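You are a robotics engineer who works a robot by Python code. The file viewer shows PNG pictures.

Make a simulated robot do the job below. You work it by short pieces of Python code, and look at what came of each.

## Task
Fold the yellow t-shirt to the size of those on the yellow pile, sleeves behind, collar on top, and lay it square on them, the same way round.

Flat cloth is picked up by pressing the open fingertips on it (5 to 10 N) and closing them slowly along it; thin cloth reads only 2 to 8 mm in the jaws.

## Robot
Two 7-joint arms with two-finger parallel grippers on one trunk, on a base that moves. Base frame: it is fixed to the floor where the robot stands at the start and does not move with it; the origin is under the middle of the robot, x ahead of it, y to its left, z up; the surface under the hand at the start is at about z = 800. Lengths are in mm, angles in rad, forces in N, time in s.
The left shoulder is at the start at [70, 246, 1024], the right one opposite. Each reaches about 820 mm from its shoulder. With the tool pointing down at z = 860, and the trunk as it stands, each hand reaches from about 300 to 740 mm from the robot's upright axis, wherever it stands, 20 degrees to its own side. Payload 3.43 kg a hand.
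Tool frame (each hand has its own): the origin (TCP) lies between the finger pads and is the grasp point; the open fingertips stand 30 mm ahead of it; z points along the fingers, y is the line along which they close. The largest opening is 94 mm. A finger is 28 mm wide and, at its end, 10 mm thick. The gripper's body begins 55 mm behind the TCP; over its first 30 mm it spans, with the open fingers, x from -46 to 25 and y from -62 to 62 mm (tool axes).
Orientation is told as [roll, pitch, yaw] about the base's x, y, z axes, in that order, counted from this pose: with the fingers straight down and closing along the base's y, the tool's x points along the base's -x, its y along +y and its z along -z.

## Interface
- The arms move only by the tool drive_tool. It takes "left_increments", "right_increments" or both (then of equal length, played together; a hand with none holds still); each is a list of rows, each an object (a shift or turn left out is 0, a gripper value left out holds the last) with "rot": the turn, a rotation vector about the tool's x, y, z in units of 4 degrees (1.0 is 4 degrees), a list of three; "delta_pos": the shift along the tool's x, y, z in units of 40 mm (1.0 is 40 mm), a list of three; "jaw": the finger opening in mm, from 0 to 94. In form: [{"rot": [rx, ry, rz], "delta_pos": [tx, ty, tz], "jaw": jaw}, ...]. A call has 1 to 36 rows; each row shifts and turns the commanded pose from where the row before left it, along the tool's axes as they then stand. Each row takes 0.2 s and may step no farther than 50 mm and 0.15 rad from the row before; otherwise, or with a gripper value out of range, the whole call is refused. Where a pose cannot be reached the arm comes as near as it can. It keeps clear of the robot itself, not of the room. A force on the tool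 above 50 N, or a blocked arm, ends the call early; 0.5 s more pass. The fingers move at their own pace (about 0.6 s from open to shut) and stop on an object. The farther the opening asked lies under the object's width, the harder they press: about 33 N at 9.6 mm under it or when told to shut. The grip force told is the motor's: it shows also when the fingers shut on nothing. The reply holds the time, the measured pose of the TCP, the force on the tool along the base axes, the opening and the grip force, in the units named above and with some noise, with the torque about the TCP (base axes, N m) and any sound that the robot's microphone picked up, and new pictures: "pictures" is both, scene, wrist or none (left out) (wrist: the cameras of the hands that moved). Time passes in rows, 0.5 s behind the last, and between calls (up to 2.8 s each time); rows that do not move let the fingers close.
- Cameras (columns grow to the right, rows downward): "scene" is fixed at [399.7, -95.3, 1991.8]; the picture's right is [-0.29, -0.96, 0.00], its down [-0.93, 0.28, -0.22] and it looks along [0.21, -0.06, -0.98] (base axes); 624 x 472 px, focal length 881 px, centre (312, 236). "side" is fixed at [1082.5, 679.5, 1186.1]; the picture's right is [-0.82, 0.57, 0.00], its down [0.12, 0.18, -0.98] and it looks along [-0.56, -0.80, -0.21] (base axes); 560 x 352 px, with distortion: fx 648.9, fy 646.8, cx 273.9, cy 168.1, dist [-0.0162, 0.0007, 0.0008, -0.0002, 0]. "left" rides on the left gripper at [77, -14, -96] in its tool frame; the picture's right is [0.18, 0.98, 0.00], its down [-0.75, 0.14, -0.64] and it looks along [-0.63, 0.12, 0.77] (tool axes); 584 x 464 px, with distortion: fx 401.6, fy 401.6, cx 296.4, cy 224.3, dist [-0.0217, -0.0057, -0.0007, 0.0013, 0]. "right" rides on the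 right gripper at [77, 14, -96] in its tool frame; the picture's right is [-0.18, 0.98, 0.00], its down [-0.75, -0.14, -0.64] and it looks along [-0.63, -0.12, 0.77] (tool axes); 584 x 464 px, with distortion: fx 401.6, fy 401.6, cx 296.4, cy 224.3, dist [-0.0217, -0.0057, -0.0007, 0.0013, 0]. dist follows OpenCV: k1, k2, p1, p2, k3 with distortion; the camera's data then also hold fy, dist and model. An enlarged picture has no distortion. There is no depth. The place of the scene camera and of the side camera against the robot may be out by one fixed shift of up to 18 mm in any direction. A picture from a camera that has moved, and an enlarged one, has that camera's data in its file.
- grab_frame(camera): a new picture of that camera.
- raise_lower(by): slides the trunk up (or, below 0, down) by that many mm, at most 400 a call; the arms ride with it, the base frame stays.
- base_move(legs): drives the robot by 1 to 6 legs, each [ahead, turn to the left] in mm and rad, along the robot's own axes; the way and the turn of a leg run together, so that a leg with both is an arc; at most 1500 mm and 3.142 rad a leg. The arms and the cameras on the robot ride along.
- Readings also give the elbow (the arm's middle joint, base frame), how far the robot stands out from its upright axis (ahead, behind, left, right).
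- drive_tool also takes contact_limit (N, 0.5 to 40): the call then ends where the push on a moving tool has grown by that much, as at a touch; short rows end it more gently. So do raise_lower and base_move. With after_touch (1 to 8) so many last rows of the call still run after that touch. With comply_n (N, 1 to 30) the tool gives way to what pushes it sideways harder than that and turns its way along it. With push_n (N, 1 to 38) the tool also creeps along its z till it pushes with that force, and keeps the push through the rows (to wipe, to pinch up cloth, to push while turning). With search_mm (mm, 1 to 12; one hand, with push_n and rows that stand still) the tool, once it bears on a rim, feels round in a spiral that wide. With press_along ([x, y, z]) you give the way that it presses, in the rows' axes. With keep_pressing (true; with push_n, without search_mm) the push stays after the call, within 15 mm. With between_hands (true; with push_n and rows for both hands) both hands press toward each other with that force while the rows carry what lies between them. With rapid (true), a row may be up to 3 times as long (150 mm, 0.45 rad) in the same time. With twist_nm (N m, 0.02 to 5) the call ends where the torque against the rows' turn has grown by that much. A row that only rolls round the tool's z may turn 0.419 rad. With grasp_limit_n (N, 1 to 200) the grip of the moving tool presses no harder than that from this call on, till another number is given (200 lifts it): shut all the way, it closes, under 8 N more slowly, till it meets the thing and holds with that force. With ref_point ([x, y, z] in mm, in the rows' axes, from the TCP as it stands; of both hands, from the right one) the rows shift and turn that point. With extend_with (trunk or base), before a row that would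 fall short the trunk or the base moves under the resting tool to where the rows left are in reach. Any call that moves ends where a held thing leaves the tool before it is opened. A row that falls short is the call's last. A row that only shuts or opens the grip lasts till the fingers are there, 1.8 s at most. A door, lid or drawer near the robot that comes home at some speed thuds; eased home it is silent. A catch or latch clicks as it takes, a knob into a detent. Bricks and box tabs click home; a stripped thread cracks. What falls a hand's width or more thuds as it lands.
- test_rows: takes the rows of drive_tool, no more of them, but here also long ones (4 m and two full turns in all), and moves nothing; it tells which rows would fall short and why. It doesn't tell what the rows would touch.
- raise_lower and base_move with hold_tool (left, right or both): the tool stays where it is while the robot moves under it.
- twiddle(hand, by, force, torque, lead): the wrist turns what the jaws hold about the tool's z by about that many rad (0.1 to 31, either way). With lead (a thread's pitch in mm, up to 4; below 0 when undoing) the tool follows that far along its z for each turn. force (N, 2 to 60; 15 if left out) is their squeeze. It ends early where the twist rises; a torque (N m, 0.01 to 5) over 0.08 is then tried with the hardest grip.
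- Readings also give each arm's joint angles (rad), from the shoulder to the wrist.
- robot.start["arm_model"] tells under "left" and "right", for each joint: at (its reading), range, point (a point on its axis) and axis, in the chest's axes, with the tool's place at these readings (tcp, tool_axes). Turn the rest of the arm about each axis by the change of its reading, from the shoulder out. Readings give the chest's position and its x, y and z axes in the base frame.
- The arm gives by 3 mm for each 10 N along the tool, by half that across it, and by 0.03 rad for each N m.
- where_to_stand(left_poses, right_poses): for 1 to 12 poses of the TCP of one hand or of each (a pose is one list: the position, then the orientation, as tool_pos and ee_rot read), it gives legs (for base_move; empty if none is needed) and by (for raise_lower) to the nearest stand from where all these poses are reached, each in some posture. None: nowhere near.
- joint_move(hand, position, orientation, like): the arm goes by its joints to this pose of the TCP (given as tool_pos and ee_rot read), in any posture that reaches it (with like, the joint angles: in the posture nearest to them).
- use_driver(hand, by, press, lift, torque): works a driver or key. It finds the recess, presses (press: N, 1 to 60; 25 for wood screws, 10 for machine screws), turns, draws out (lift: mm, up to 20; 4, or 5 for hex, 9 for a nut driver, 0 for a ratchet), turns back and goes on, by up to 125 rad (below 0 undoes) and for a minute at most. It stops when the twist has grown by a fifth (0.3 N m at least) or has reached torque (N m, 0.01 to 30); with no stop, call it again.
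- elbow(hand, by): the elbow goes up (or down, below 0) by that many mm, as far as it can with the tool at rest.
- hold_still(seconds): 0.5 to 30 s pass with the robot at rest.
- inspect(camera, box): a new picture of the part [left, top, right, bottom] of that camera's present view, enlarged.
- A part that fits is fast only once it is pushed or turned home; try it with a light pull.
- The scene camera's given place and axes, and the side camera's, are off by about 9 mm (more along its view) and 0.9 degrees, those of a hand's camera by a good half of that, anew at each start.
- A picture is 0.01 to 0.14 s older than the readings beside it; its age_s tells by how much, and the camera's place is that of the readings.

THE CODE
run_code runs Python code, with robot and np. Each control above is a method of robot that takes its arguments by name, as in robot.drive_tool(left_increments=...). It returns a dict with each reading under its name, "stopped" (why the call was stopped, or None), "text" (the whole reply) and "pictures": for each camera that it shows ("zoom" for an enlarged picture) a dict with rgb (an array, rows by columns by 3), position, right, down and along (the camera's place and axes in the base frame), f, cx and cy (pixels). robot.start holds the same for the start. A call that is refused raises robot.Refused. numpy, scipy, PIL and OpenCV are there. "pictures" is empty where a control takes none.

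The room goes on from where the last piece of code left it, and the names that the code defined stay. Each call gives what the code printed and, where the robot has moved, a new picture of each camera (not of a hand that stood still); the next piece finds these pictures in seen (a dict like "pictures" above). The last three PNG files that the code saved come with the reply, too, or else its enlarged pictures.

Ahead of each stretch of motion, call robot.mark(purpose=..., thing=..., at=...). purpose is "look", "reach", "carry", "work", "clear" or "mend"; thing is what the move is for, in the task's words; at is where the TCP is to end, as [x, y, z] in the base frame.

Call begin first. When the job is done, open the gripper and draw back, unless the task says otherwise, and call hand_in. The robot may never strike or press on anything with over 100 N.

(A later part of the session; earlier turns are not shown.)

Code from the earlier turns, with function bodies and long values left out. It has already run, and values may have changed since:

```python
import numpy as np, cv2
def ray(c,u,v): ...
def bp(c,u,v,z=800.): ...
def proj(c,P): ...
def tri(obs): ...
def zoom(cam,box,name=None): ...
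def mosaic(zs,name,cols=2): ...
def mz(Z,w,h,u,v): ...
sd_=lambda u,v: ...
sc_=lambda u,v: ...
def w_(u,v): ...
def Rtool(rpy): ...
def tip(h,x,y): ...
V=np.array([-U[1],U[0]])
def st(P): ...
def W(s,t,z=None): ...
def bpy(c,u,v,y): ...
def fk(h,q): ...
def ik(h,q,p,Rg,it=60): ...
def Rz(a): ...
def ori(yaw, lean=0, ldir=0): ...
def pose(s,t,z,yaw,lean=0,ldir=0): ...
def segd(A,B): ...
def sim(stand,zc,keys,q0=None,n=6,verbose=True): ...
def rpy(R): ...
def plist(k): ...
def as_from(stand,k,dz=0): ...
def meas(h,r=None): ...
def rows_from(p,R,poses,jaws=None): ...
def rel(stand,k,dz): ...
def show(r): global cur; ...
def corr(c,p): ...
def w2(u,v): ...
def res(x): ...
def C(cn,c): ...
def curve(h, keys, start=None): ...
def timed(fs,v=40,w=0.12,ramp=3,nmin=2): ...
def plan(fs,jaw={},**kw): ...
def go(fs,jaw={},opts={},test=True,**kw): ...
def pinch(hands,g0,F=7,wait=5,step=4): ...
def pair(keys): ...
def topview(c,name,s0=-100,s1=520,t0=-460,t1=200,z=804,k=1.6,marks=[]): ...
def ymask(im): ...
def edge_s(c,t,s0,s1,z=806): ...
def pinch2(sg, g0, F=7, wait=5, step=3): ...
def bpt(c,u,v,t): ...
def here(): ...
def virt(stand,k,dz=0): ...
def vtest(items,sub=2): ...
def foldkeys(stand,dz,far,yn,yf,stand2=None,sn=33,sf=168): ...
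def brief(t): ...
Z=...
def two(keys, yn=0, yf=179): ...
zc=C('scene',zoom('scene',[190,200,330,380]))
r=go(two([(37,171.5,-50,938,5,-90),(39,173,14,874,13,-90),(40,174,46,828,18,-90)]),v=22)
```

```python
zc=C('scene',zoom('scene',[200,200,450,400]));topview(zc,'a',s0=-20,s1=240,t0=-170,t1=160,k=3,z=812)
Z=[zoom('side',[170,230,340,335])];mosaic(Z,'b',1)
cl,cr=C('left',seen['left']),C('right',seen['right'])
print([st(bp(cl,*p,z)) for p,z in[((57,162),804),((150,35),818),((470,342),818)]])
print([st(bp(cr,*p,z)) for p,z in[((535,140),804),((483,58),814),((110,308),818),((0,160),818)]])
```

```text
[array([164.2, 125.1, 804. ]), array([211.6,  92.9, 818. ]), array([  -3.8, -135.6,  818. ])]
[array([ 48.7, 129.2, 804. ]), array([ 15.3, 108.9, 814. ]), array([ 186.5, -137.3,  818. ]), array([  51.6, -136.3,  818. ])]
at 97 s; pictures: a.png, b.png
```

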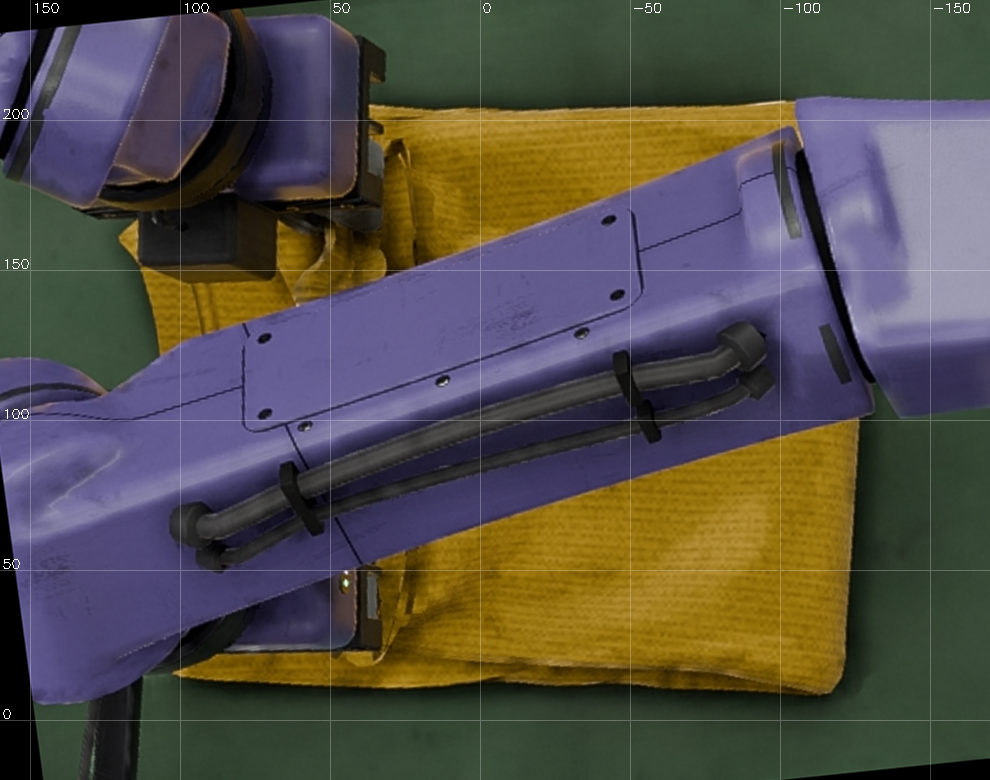

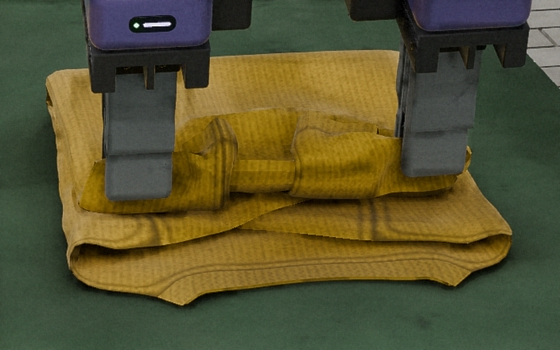

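```python
robot.mark(purpose='clear',thing='yellow t-shirt, hem',at=[float(a) for a in W(174,125,900)])
fs=two([(40,174,58,829,11,-90),(40,174,80,827,4,-90),(40,174,104,824,0,-90),(40,174,123,826,0,-90),(40,174,126,845,0,-90),(40,174,105,880,0,-90)])
r=go(fs,jaw={'left':(0,28),'right':(0,28)},v=12,w=0.07,ramp=2)
```

```text
rows 14
left tip [173.8 104.8 879.4] F [ 0.5 -0.7 -0.4] gap 27.8 gf 0.0 q [1.61, 0.55, 1.25, 1.7, 1.13, 1.51, 0.43]
right tip [ 40.1 105.2 879.5] F [ 0.   0.  -0.6] gap 28.1 gf 0.2 q [1.28, -0.04, 1.54, 1.57, -1.26, -1.88, 2.47]
t 100.2 base [-275.2 -112.9] phi -14.8 chest z 1198.6 stopped None
at 100 s; pictures: scene, right, left, side
```

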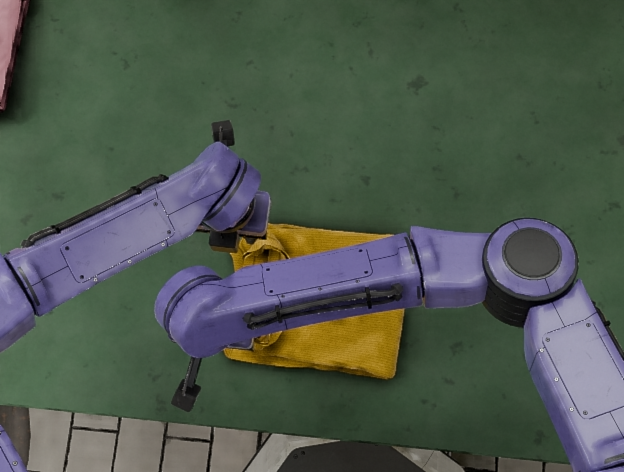

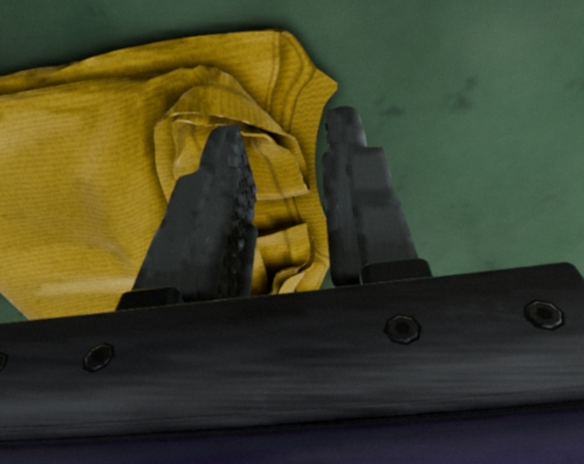

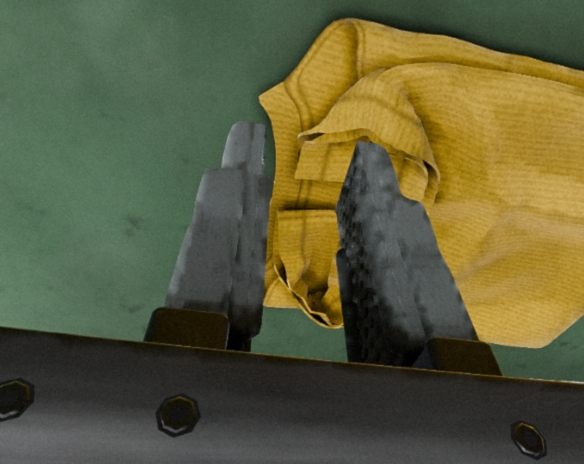

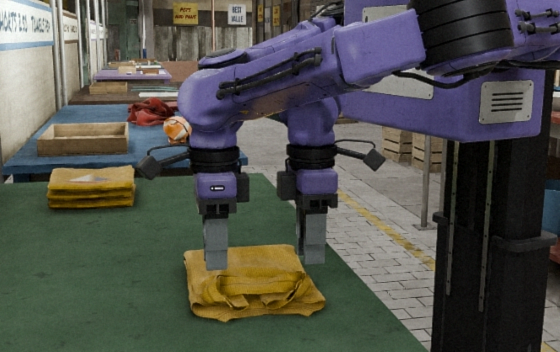

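```python
Z=[zoom('side',[175,235,335,335]),zoom('scene',[210,205,350,385]),zoom('right',[110,15,390,300]),zoom('left',[230,5,510,340])];print(mosaic(Z,'b'));print([z['rgb'].shape for z in Z])
```

```text
(624, 472)
[(350, 560, 3), (472, 624, 3), (462, 584, 3), (462, 584, 3)]
at 100 s; pictures: b.png
```

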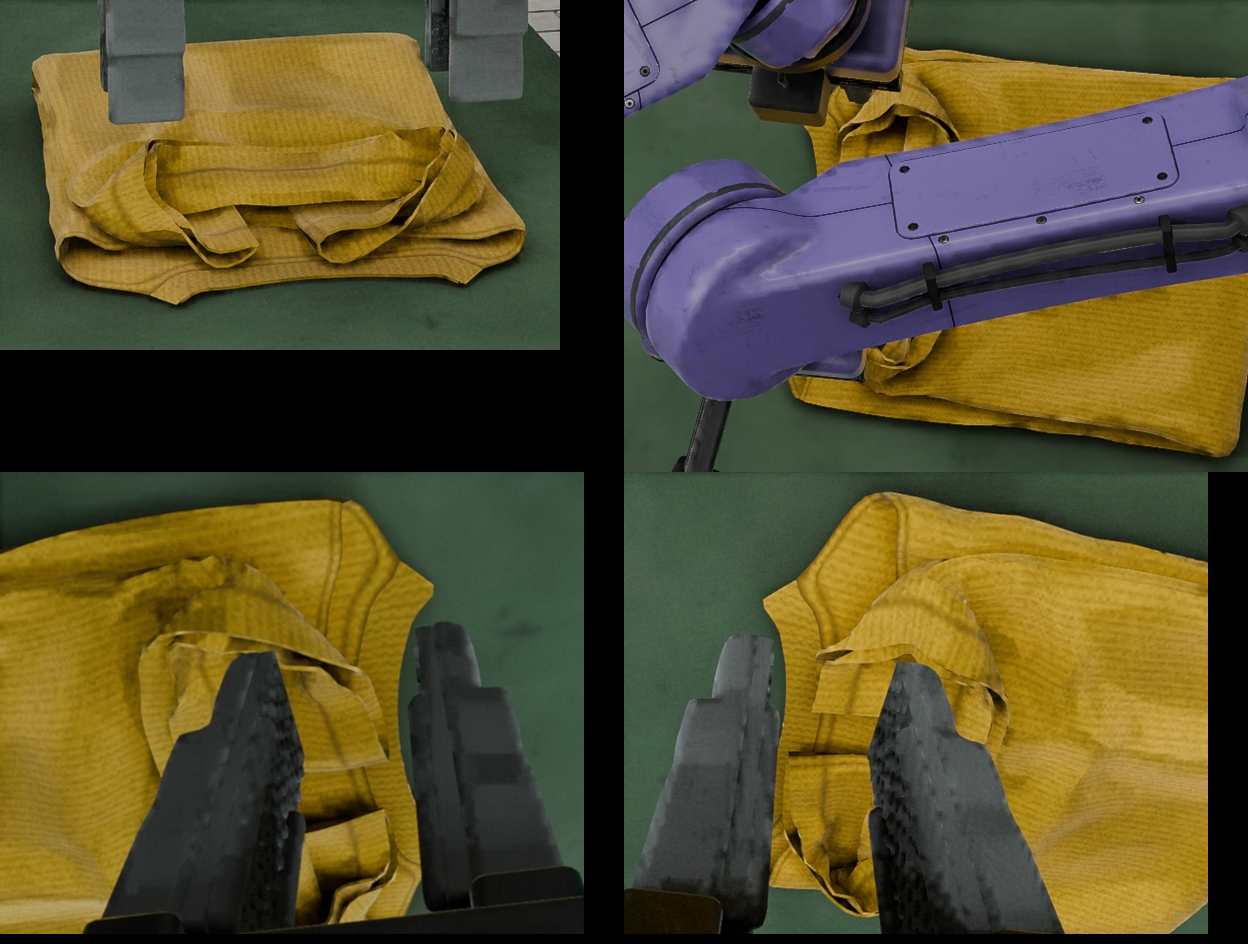

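```python
a,s_,b_,c_=C('side',Z[0]),C('scene',Z[1]),C('right',Z[2]),C('left',Z[3])
for nm,o in dict(farEdge=[(a,150,143),(c_,1004-624,700-472)],nearEdge=[(a,447,128),(b_,160,634-472)],nearEdge2=[(a,447,128),(s_,940-624,333)],farEdge2=[(a,150,143),(s_,950-624,125)],flapFar=[(a,257,248),(c_,813-624,712-472)],flapNear=[(a,320,243),(b_,388,758-472)],foldFar=[(a,33,65),(s_,1240-624,75)],foldNear=[(a,416,38),(s_,1235-624,452)]).items():
    P,e=tri(o);print(nm,st(P),np.round(e,1))
for p in[(280,146),(280,175),(280,203),(280,125),(280,100)]: print(p,[bpt(a,*p,t) for t in(0,25,50)])
```

```text
farEdge [161.   39.1 840.7] [1.5 1.5]
nearEdge [ 34.6  49.6 839.5] [0.7 0.7]
nearEdge2 [ 43.3  36.6 837. ] [11. 11.]
farEdge2 [161.2  40.  839.9] [1.1 1.1]
flapFar [126.5  98.4 814.4] [0.2 0.2]
flapNear [101.7 104.3 817. ] [0.2 0.2]
foldFar [ 203.1 -106.   828.2] [1. 1.]
foldNear [  10.1 -119.9  823. ] [1.1 1.1]
(280, 146) [array([ 99.7,   0. , 818.3]), array([104. ,  25. , 828.2]), array([108.2,  50. , 838.1])]
(280, 175) [array([ 99.9,  -0. , 804.6]), array([104.1,  25. , 814.8]), array([108.4,  50. , 825.1])]
(280, 203) [array([100.1,   0. , 791.2]), array([104.3,  25. , 801.8]), array([108.5,  50. , 812.4])]
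(280, 125) [array([ 99.6,  -0. , 828.2]), array([103.9,  25. , 837.9]), array([108.1,  50. , 847.5])]
(280, 100) [array([ 99.5,  -0. , 840. ]), array([103.7,  25. , 849.3]), array([108. ,  50. , 858.6])]
at 100 s; pictures: none, as the robot has not moved
```

```python
robot.mark(purpose='mend',thing='yellow t-shirt, smooth the hem',at=[float(a) for a in W(103,108,849)])
fs={'left':curve('left',[(160,75,885,205),(118,25,872,250),(103,5,845,269),(103,6,824,269)]),
    'right':curve('right',[(30,10,885,0),(32,-85,882,0),(34,-105,880,0),(34,-105,880,0)])}
r=go(fs,jaw={'left':(.3,62)},v=28,w=0.13,ramp=2)
if r:
    pl=plan({'left':curve('left',[(103,30,822,269),(103,58,820,269),(103,85,819,269),(103,110,820,269),(103,120,835,269),(108,112,872,269)])},v=11,ramp=2)
    rows=pl['left_increments']
    for i,g in zip(range(4,10),(67,72,77,82,88,94)): rows[i]['jaw']=g
    print(len(rows),robot.test_rows(**pl)['text'])
    r=robot.drive_tool(**pl);show(r)
```

```text
rows 15
left tip [103.5   5.8 824.1] F [ 0.1 -0.9  0.9] gap 61.8 gf 0.0 q [1.3, 0.42, 1.4, 1.84, 0.75, 1.64, 2.28]
right tip [  33.9 -105.2  880.2] F [0.4 0.2 0. ] gap 28.1 gf 0.0 q [1.29, 0.69, 1.47, 2.33, -1.35, -1.84, 2.5]
t 103.8 base [-275.2 -112.9] phi -14.8 chest z 1199.3 stopped None
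17 every row is in reach
left tip [108.1 112.  871.9] F [ 0.1 -0.7 -0.1] gap 93.7 gf 0.1 q [1.43, 0.74, 1.41, 1.97, 0.88, 1.65, 2.05]
right tip [  33.9 -105.   880.3] F [ 0.3 -0.3  0.2] gap 28.1 gf 0.1 q [1.29, 0.69, 1.47, 2.33, -1.35, -1.84, 2.5]
t 107.5 base [-275.2 -112.9] phi -14.8 chest z 1199.3 stopped None
at 108 s; pictures: scene, right, left, side
```

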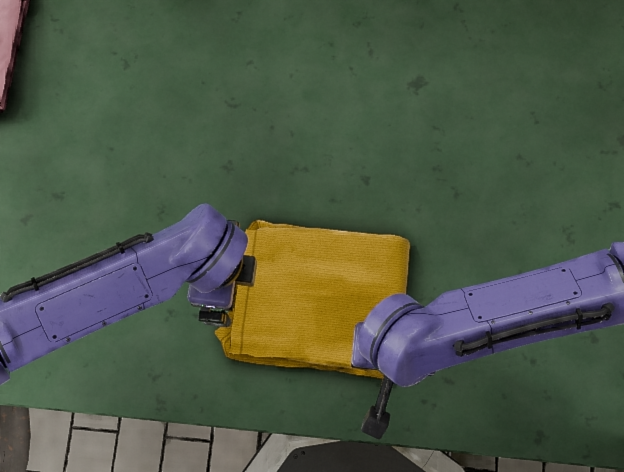

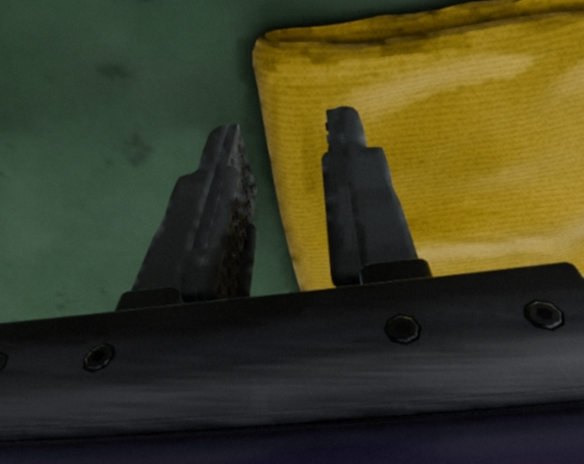

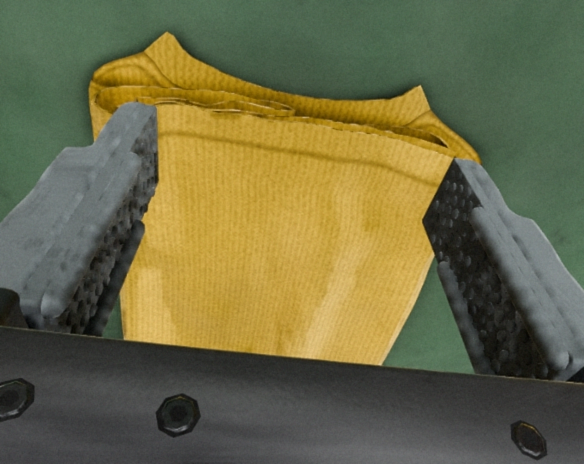

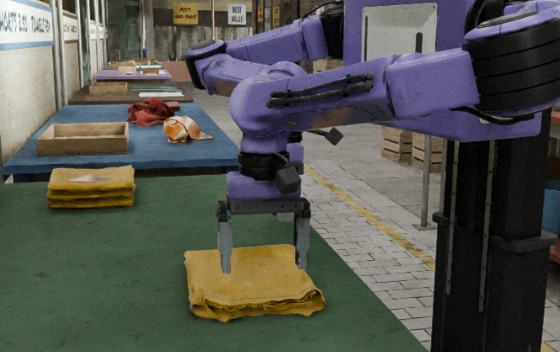

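```python
zc=C('scene',zoom('scene',[200,200,450,400]));topview(zc,'a',s0=-20,s1=240,t0=-170,t1=160,k=3,z=814)
cr=C('right',seen['right'])
print('nose by right cam',[st(bp(cr,*p,815)) for p in[(252,55),(262,130),(280,220),(300,290)]])
sdC=C('side',seen['side'])
c,Rb=here()
for q in[(0,-60),(0,60),(30,-70),(30,70),(-30,-70),(-30,70),(-150,70)]: print(q,proj(sdC,c+Rb@np.array([*q,750.]))[0])
def K(sn,sf,t,z,l,yaw=0): return (sf,t+(sf-sn)/2*np.tan(np.radians(yaw)),z,179+yaw,abs(l),90*np.sign(l)+yaw),(sn,t-(sf-sn)/2*np.tan(np.radians(yaw)),z,yaw,abs(l),90*np.sign(l)+yaw)
for ph in(0,8,15):
    s_=(-275,-113,ph)
    it=[(s_,0)+K(34,184,*k) for k in[(-130,875,35),(-106,828,45),(-116,811,45),(-120,900,30),(-135,1020,10),(-150,1135,0)]]
    print(ph,brief(vtest(it)))
for s2 in[(-175,-420,25),(-175,-470,20),(-175,-450,28),(-160,-480,22)]:
    s_=(-275,-113,10)
    it=[(s_,0)+K(34,184,*k) for k in[(-130,875,35),(-116,811,45),(-150,1135,0)]]
    it+=[(s2,0)+K(sc_-75,sc_+75,t,z,l,-3) for sc_,t,z,l in[(378,-760,1120,-20),(381,-680,1030,-25),(385,-590,930,-30),(388,-545,885,-35),(389,-510,910,-25)]]
    print(s2,brief(vtest(it,3)))
```

```text
nose by right cam [array([  16.6, -120.5,  815. ]), array([  54.8, -124.8,  815. ]), array([ 116.7, -128.1,  815. ]), array([ 184.4, -127.3,  815. ])]
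(0, -60) [422.6 263.6]
(0, 60) [465.9 284.4]
(30, -70) [407.  264.5]
(30, 70) [456.8 289.3]
(-30, -70) [431.5 259.6]
(-30, 70) [482.7 283.3]
(-150, 70) [531.  272.2]
0 left hand would fall short: row 6 (row 6: the arm would meet the robot's body; short by 10.0 mm and 0.0 rad
8 every row is in reach
15 every row is in reach
(-175, -420, 25) left hand would fall short: row 12, 13 (row 12: the arm is stretched; short by 57.0 mm and 0.087 rad | right hand would fall short: row 19, 21, 22, 23, 24 (row 19: the arm would meet the robot's body; short by 8.0 mm and 0.017 rad
(-175, -470, 20) left hand would fall short: row 12, 13 (row 12: the arm is stretched; short by 42.0 mm and 0.07 rad | right hand would fall short: row 18, 20, 21, 22, 23, 24 (row 18: the arm would meet the robot's body; short by 7.0 mm and 0.0 rad
(-175, -450, 28) left hand would fall short: row 12 (row 12: the arm is stretched; short by 14.0 mm and 0.017 rad | right hand would fall short: row 19, 20, 21, 22, 23, 24 (row 19: joint 2 at its end (1 is at the shoulder); short by 22.0 mm and 0.035 rad
(-160, -480, 22) left hand would fall short: row 12 (row 12: the arm is stretched; short by 8.0 mm and 0.017 rad | right hand would fall short: row 20, 21, 22, 23, 24 (row 20: the arm would meet the robot's body; short by 15.0 mm and 0.017 rad
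at 108 s; pictures: scene, side, a.png
```

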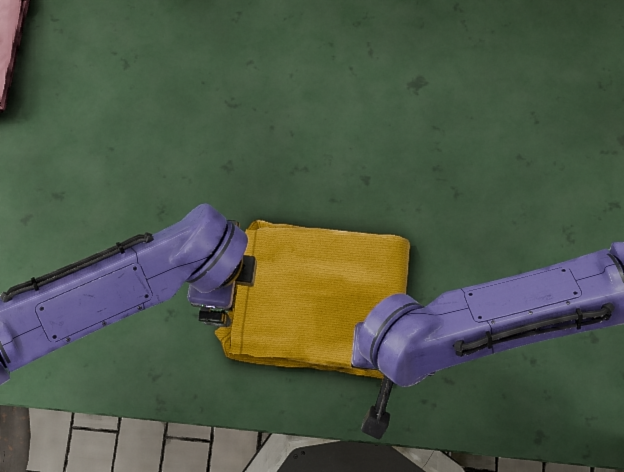

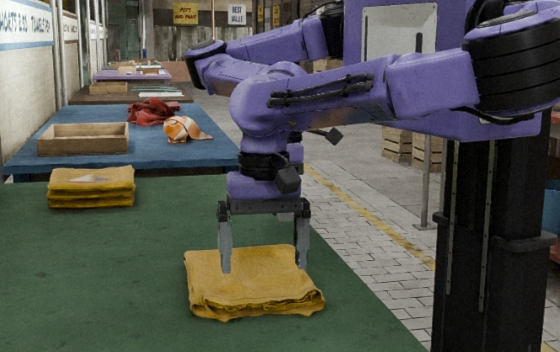

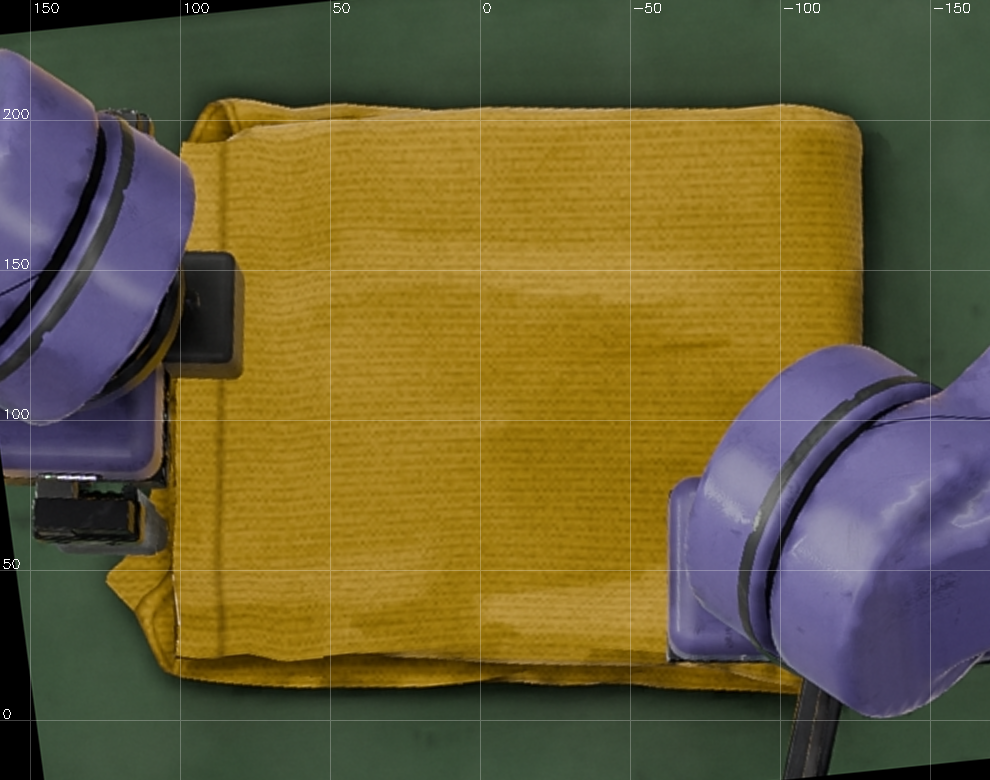

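```python
for ph in(10,15,20):
    s_=(-275,-113,ph)
    it=[(s_,0)+K(33,183,*k) for k in[(-135,875,45),(-112,823,55),(-121,812,55),(-120,900,35),(-135,1020,10),(-150,1135,0)]]
    print(ph,brief(vtest(it)))
for s2 in[(-130,-450,10),(-130,-450,18),(-130,-450,25),(-130,-420,22),(-145,-455,20),(-110,-440,15)]:
    s_=(-275,-113,15)
    it=[(s_,0)+K(33,183,*k) for k in[(-135,875,45),(-121,812,55),(-150,1135,0)]]
    it+=[(s2,0)+K(sc_-75,sc_+75,t,z,l,-3) for sc_,t,z,l in[(378,-760,1115,-22),(381,-680,1030,-22),(385,-590,930,-22),(388,-545,885,-22),(389,-510,910,-10)]]
    print(s2,brief(vtest(it,3)))
```

```text
10 every row is in reach
15 every row is in reach
20 every row is in reach
(-130, -450, 10) left hand would fall short: row 12, 13, 14 (row 12: joint 2 at its end (1 is at the shoulder); short by 71.0 mm and 0.087 rad
(-130, -450, 18) left hand would fall short: row 12 (row 12: joint 2 at its end (1 is at the shoulder); short by 22.0 mm and 0.035 rad
(-130, -450, 25) every row is in reach
(-130, -420, 22) left hand would fall short: row 12 (row 12: the arm is stretched; short by 28.0 mm and 0.035 rad
(-145, -455, 20) left hand would fall short: row 12 (row 12: the arm is stretched; short by 20.0 mm and 0.035 rad
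(-110, -440, 15) left hand would fall short: row 12 (row 12: joint 2 at its end (1 is at the shoulder); short by 32.0 mm and 0.035 rad
at 108 s; pictures: scene, side
```

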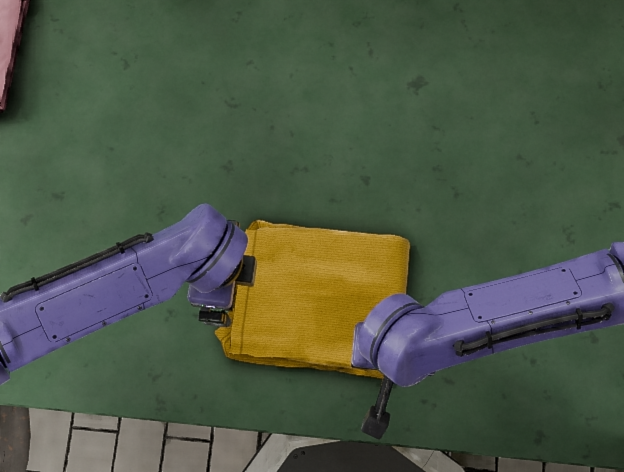

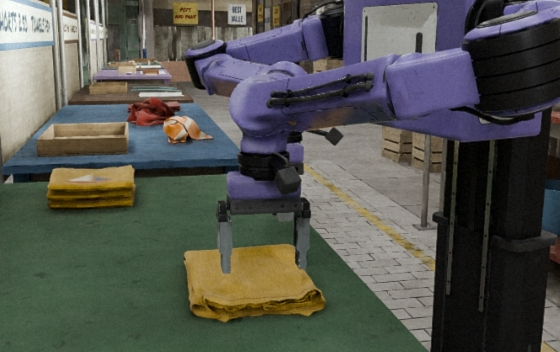

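```python
robot.mark(purpose='reach',thing='folded yellow t-shirt, fold edge',at=[float(a) for a in pose(183,-128,828,179,55,90)[0]])
r=robot.base_move(legs=[[0,float(np.radians(-26.8))]]);show(r)
fs={'left':curve('left',[(180,-120,878,215,22,90),(183,-135,858,183,48,90),(183,-130,829,179,55,90)]),
    'right':curve('right',[(20,-190,875,0,25,90),(32,-140,855,0,48,90),(33,-125,829,0,55,90)])}
r=go(fs,jaw={'left':(.1,42),'right':(.1,42)},v=30,w=0.12,ramp=3)
```

```text
left tip [168.1 -84.7 872.4] F [0.5 0.1 0.5] gap 93.7 gf 0.1 q [1.43, 0.74, 1.41, 1.97, 0.88, 1.65, 2.05]
right tip [   3.7 -245.2  879.9] F [ 0.1  0.  -0.4] gap 28.1 gf 0.1 q [1.29, 0.69, 1.46, 2.33, -1.35, -1.83, 2.5]
t 110.0 base [-276.2 -110. ] phi 11.8 chest z 1199.3 stopped None
rows 17
left tip [ 182.6 -130.1  829.2] F [-0.9  0.4 -1.2] gap 41.6 gf 0.1 q [1.47, -0.38, 0.67, 0.83, 1.06, 2.3, 0.44]
right tip [  32.5 -125.4  829. ] F [-3.2 -0.6  0.3] gap 42.1 gf 0.0 q [0.67, 0.78, 1.75, 2.02, -1.4, -0.79, 0.83]
t 114.1 base [-276.2 -110. ] phi 11.8 chest z 1198.8 stopped None
at 114 s; pictures: scene, right, left, side
```

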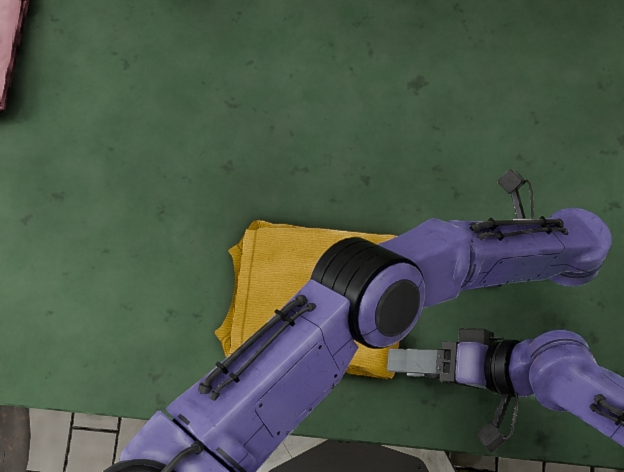

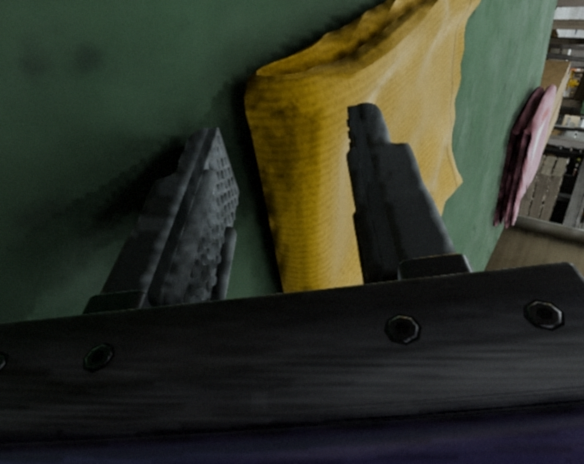

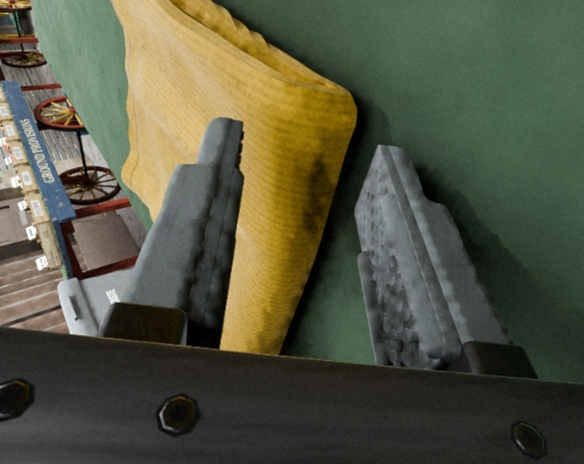

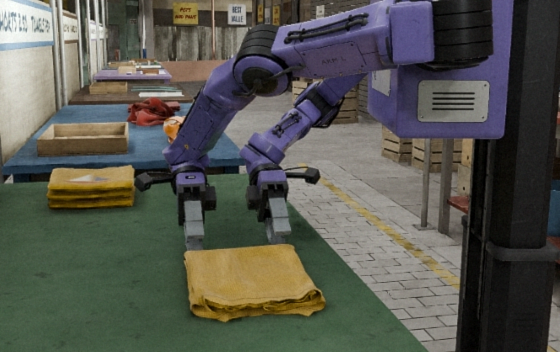

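```python
robot.mark(purpose='reach',thing='folded yellow t-shirt, fold edge',at=[float(a) for a in pose(183,-106,825.5,179,55,90)[0]])
fs={'left':curve('left',[(183,-122,825.8,179,55,90),(183,-106,825.5,179,55,90)]),
    'right':curve('right',[(33,-117,825.8,0,55,90),(33,-101,825.5,0,55,90)])}
r=go(fs,v=8,ramp=2)
Z=[zoom('right',[170,40,420,239]),zoom('left',[190,60,440,259])];mosaic(Z,'b')
```

```text
rows 5
left tip [ 183.2 -106.8  825.6] F [-1.6 -0.8 -1.1] gap 41.6 gf 0.0 q [1.5, -0.29, 0.7, 0.96, 1.05, 2.25, 0.53]
right tip [  33.  -101.5  826. ] F [-3.2 -0.9  1.3] gap 42.1 gf 0.1 q [0.66, 0.7, 1.74, 1.99, -1.48, -0.79, 0.9]
t 115.6 base [-276.2 -110. ] phi 11.8 chest z 1199.9 stopped None
at 116 s; pictures: scene, right, left, side, b.png
```

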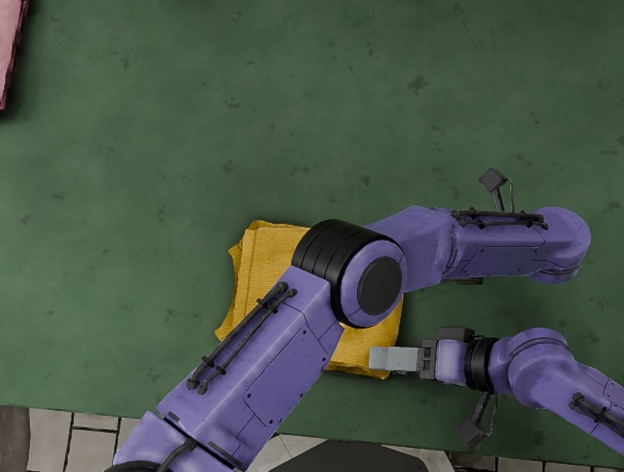

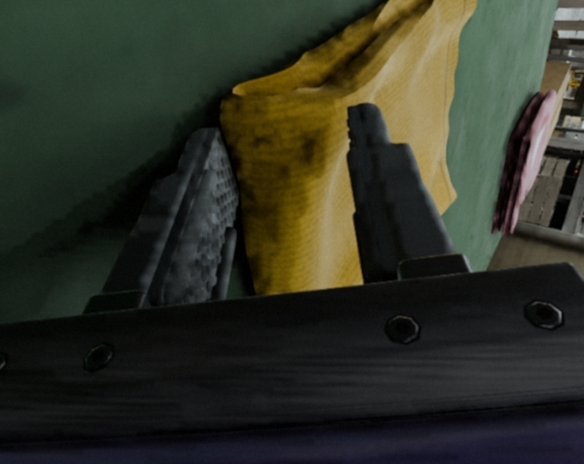

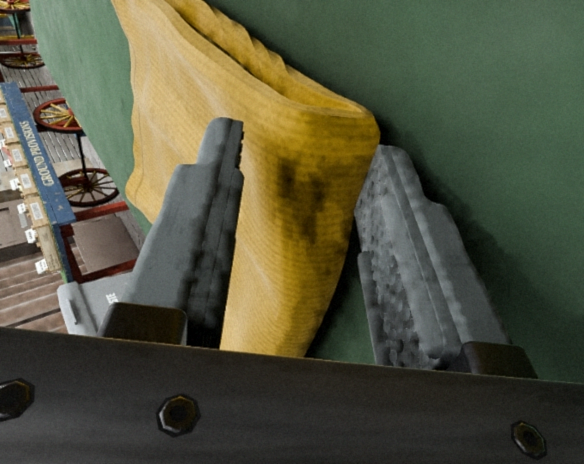

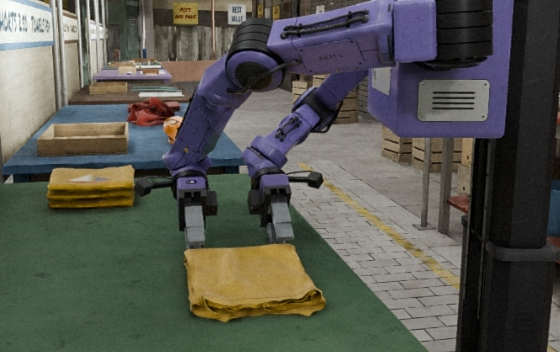

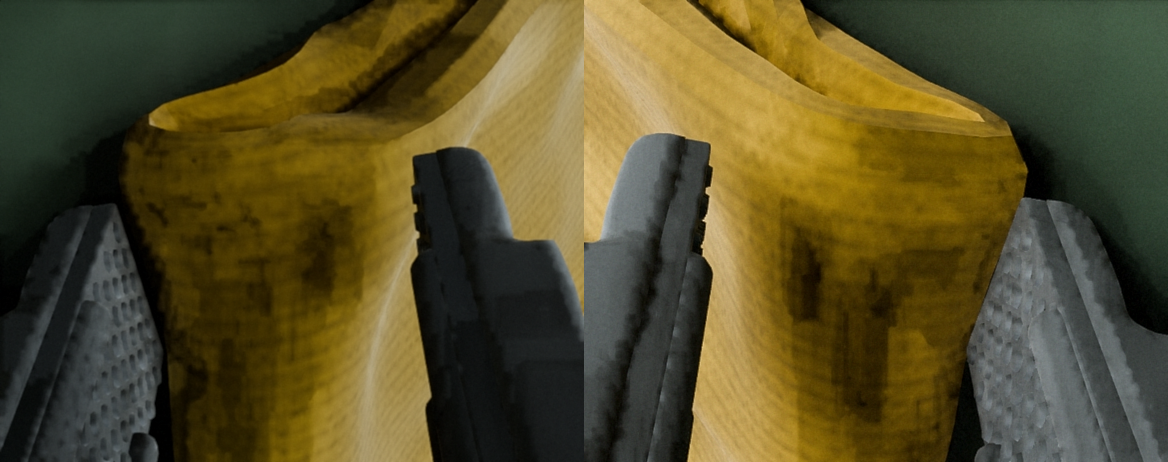

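```python
robot.mark(purpose='work',thing='folded yellow t-shirt, grip the fold',at=[float(a) for a in pose(183,-106,813,179,55,90)[0]])
pl={}
Tv=np.r_[V,0]
for h in('left','right'):
    p,R=meas(h);dn=R[:,1]*(-np.sign(R[2,1]));ps=[];J=[];q=p.copy()
    for i,g in enumerate(np.arange(39,11.9,-3)):
        q=q+dn*1.5+Tv*(1.6 if i<5 else .2);ps.append((q,R));J.append(g)
    for i in range(5): ps.append((q,R));J.append(0)
    pl[h+'_increments']=rows_from(p,R,ps,J)
r=robot.drive_tool(**pl);show(r)
Z=[zoom('right',[170,40,420,239]),zoom('left',[190,60,440,259])];mosaic(Z,'b')
```

```text
left tip [ 183.1 -106.3  813.5] F [-1.1 -0.1  1.3] gap 7.6 gf 12.0 q [1.46, -0.31, 0.68, 0.91, 1.04, 2.25, 0.52]
right tip [  33.5 -100.4  813.2] F [-3.3 -0.7  1.7] gap 7.8 gf 23.2 q [0.65, 0.69, 1.73, 1.96, -1.48, -0.76, 0.87]
t 123.8 base [-276.2 -110. ] phi 11.8 chest z 1199.9 stopped None
at 124 s; pictures: scene, right, left, side, b.png
```

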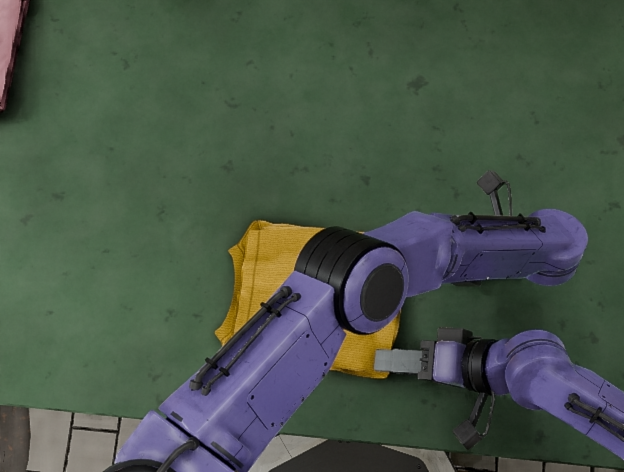

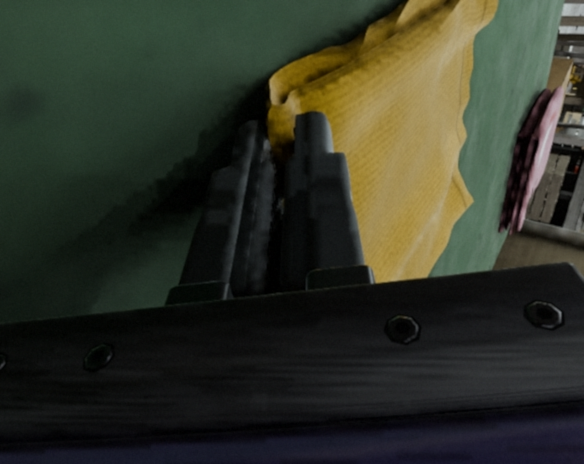

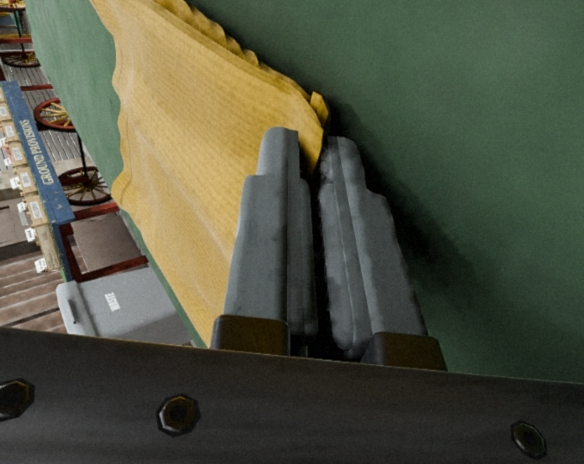

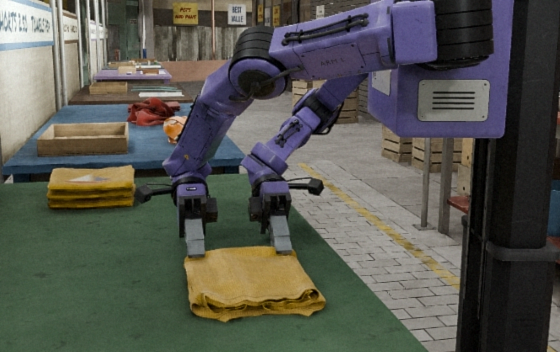

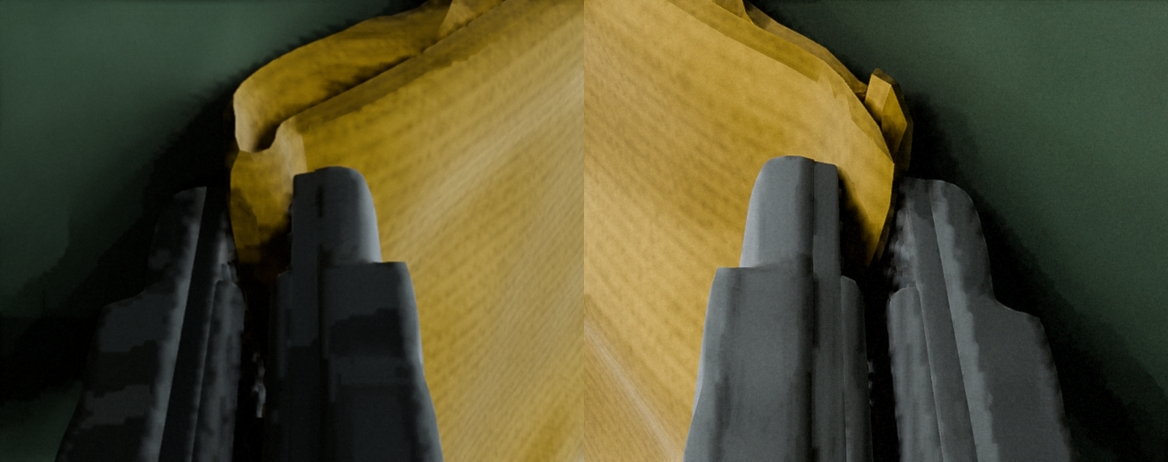

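```python
robot.mark(purpose='carry',thing='folded yellow t-shirt',at=[float(a) for a in W(183,-120,1165)])
def pk(keys):
    # keys: (s_mid,t_mid,z,lean(+ fingers point left),yaw)
    ks=[K(s-75,s+75,t,z,l,yaw) for s,t,z,l,yaw in keys]
    return {'left':curve('left',[k[0] for k in ks]),'right':curve('right',[k[1] for k in ks])}
fs=pk([(108,-100,880,45,-2),(108,-92,980,22,-2),(109,-95,1070,6,-2),(110,-110,1135,0,-2)])
r=go(fs,v=24,w=0.08)
Z=[zoom('side',[150,0,340,260]),zoom('right',[170,0,420,239]),zoom('left',[190,0,440,259])];mosaic(Z,'b')
```

```text
rows 18
left tip [ 185.1 -111.2 1134.4] F [-0.1 -0.1  0.1] gap 6.8 gf 9.4 q [2.08, 0.62, 1.44, 1.79, 1.34, 2.02, 0.64]
right tip [  34.4 -107.4 1134.7] F [ 0.2 -0.3 -0.7] gap 7.3 gf 21.1 q [1.96, 0.16, 1.73, 1.87, -0.46, -2.04, 2.27]
t 128.5 base [-276.2 -110. ] phi 11.8 chest z 1198.4 stopped None
at 130 s; pictures: scene, right, left, side, b.png
```

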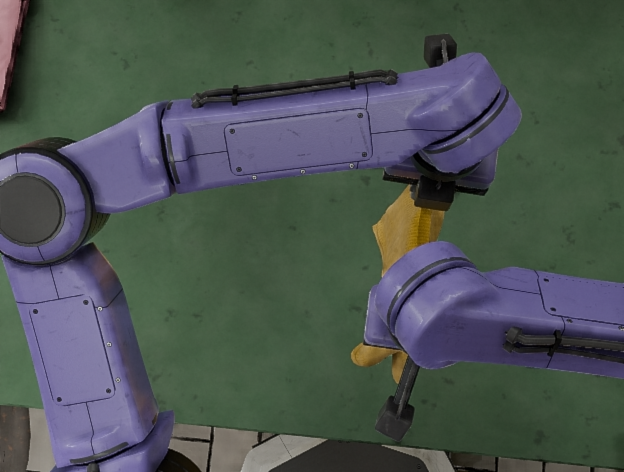

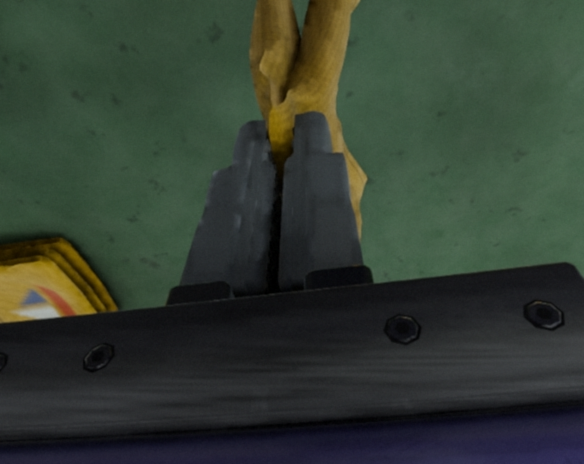

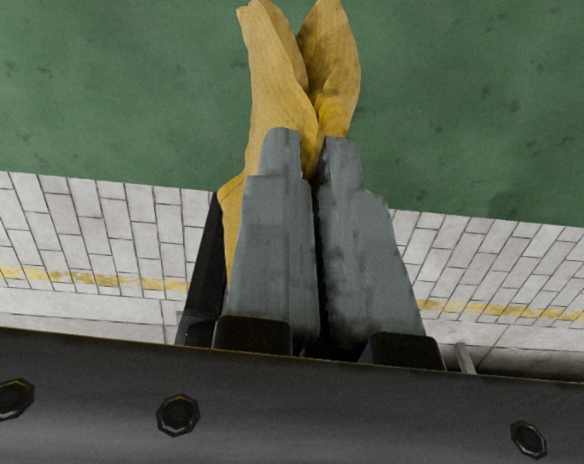

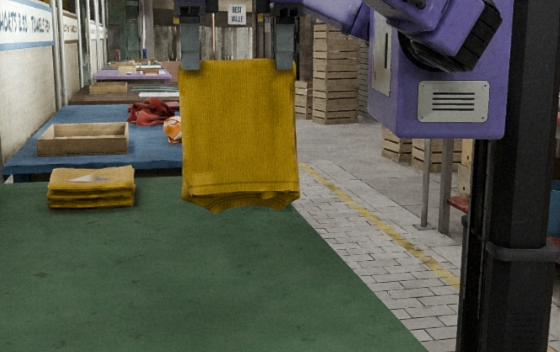

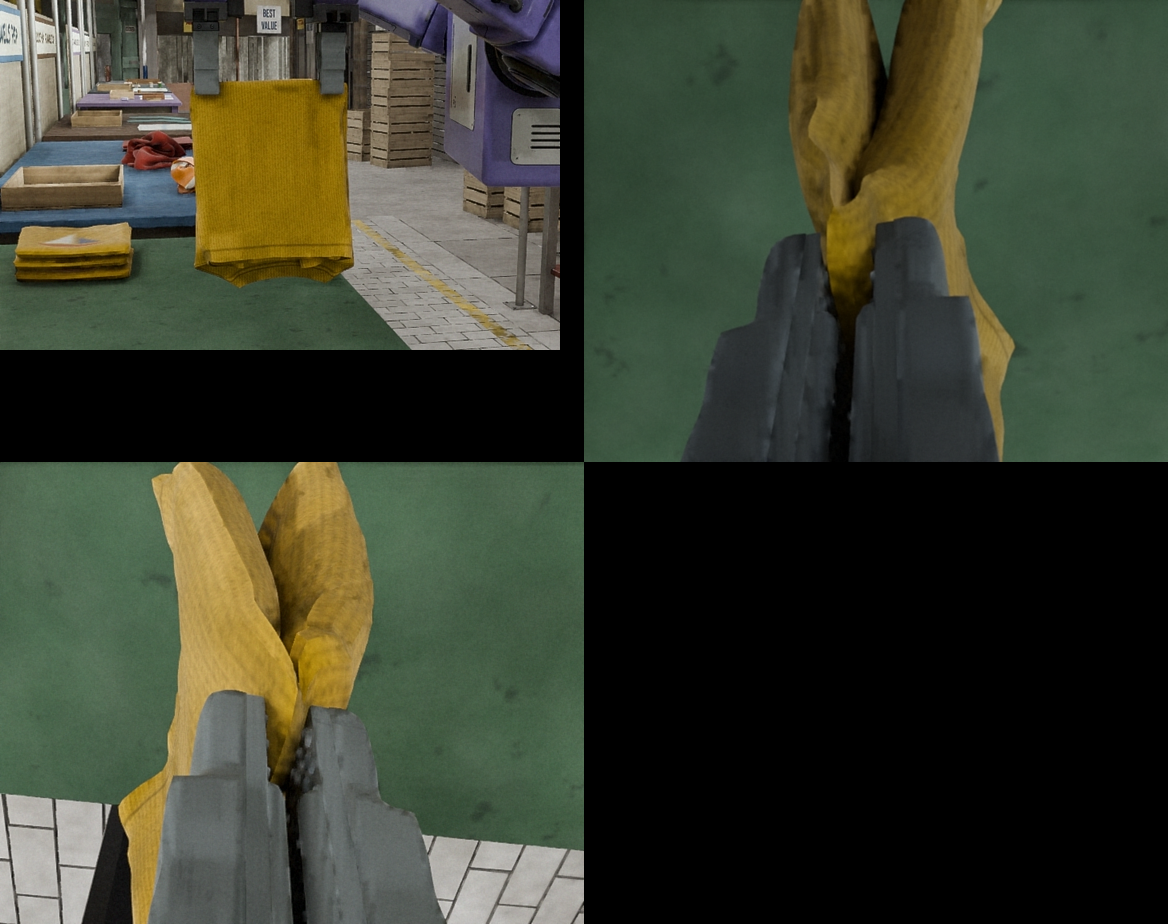

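```python
a=C('side',Z[0])
for nm,p in dict(colFar=(241,288),colNear=(329,286),shFar=(196,268),shNear=(354,266),hemFar=(197,264),hemMid=(275,256),top=(270,80),tipL=(207,95),tipR=(333,96),edgeFar=(192,100),edgeNear=(348,110)).items(): print(nm,bpt(a,*p,-110))
z=zoom('side',[165,30,315,124],'a');z=zoom('side',[165,140,315,234],'b')
```

```text
colFar [ 146.6 -110.   892.7]
colNear [  33.3 -110.   888.2]
shFar [ 201.8 -110.   921.9]
shNear [   0.3 -110.   912.8]
hemFar [ 200.4 -110.   926.9]
hemMid [ 102.7 -110.   931.7]
top [ 105.1 -110.  1150.4]
tipL [ 181.4 -110.  1133.8]
tipR [  27.3 -110.  1129.9]
edgeFar [ 199.3 -110.  1128.2]
edgeNear [   8.4 -110.  1112.4]
at 132 s; pictures: a.png, b.png
```

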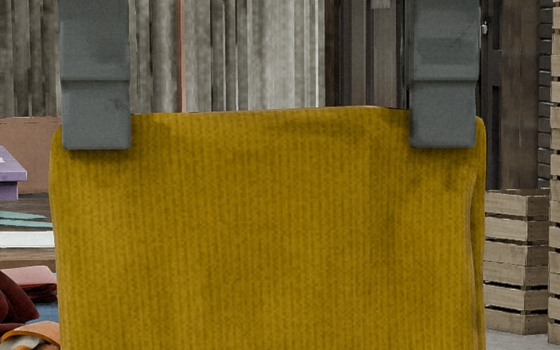

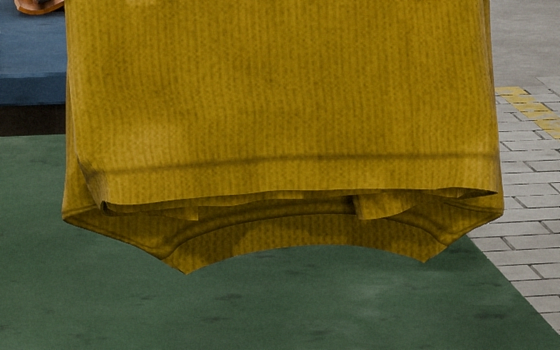

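```python
robot.mark(purpose='carry',thing='folded yellow t-shirt',at=[float(a) for a in W(319,-564,1165)])
r=robot.base_move(legs=[[0,float(np.radians(-62.2))],[259,0],[float(146*np.radians(48)),float(np.radians(48))]]);show(r)
g={c:robot.grab_frame(camera=c)['pictures'][c] for c in('left','right')}
mosaic(list(g.values()),'a')
```

```text
left tip [ 312.3 -571.9 1134.8] F [-0.1 -0.3  0.4] gap 6.5 gf 9.0 q [2.08, 0.62, 1.44, 1.79, 1.34, 2.02, 0.65]
right tip [ 167.9 -528.9 1134.4] F [ 0.1 -0.3 -0.4] gap 7.0 gf 19.9 q [1.96, 0.16, 1.73, 1.87, -0.46, -2.04, 2.26]
t 139.0 base [-133.3 -453.7] phi 26.7 chest z 1198.4 stopped None
at 140 s; pictures: scene, right, left, side, a.png
```

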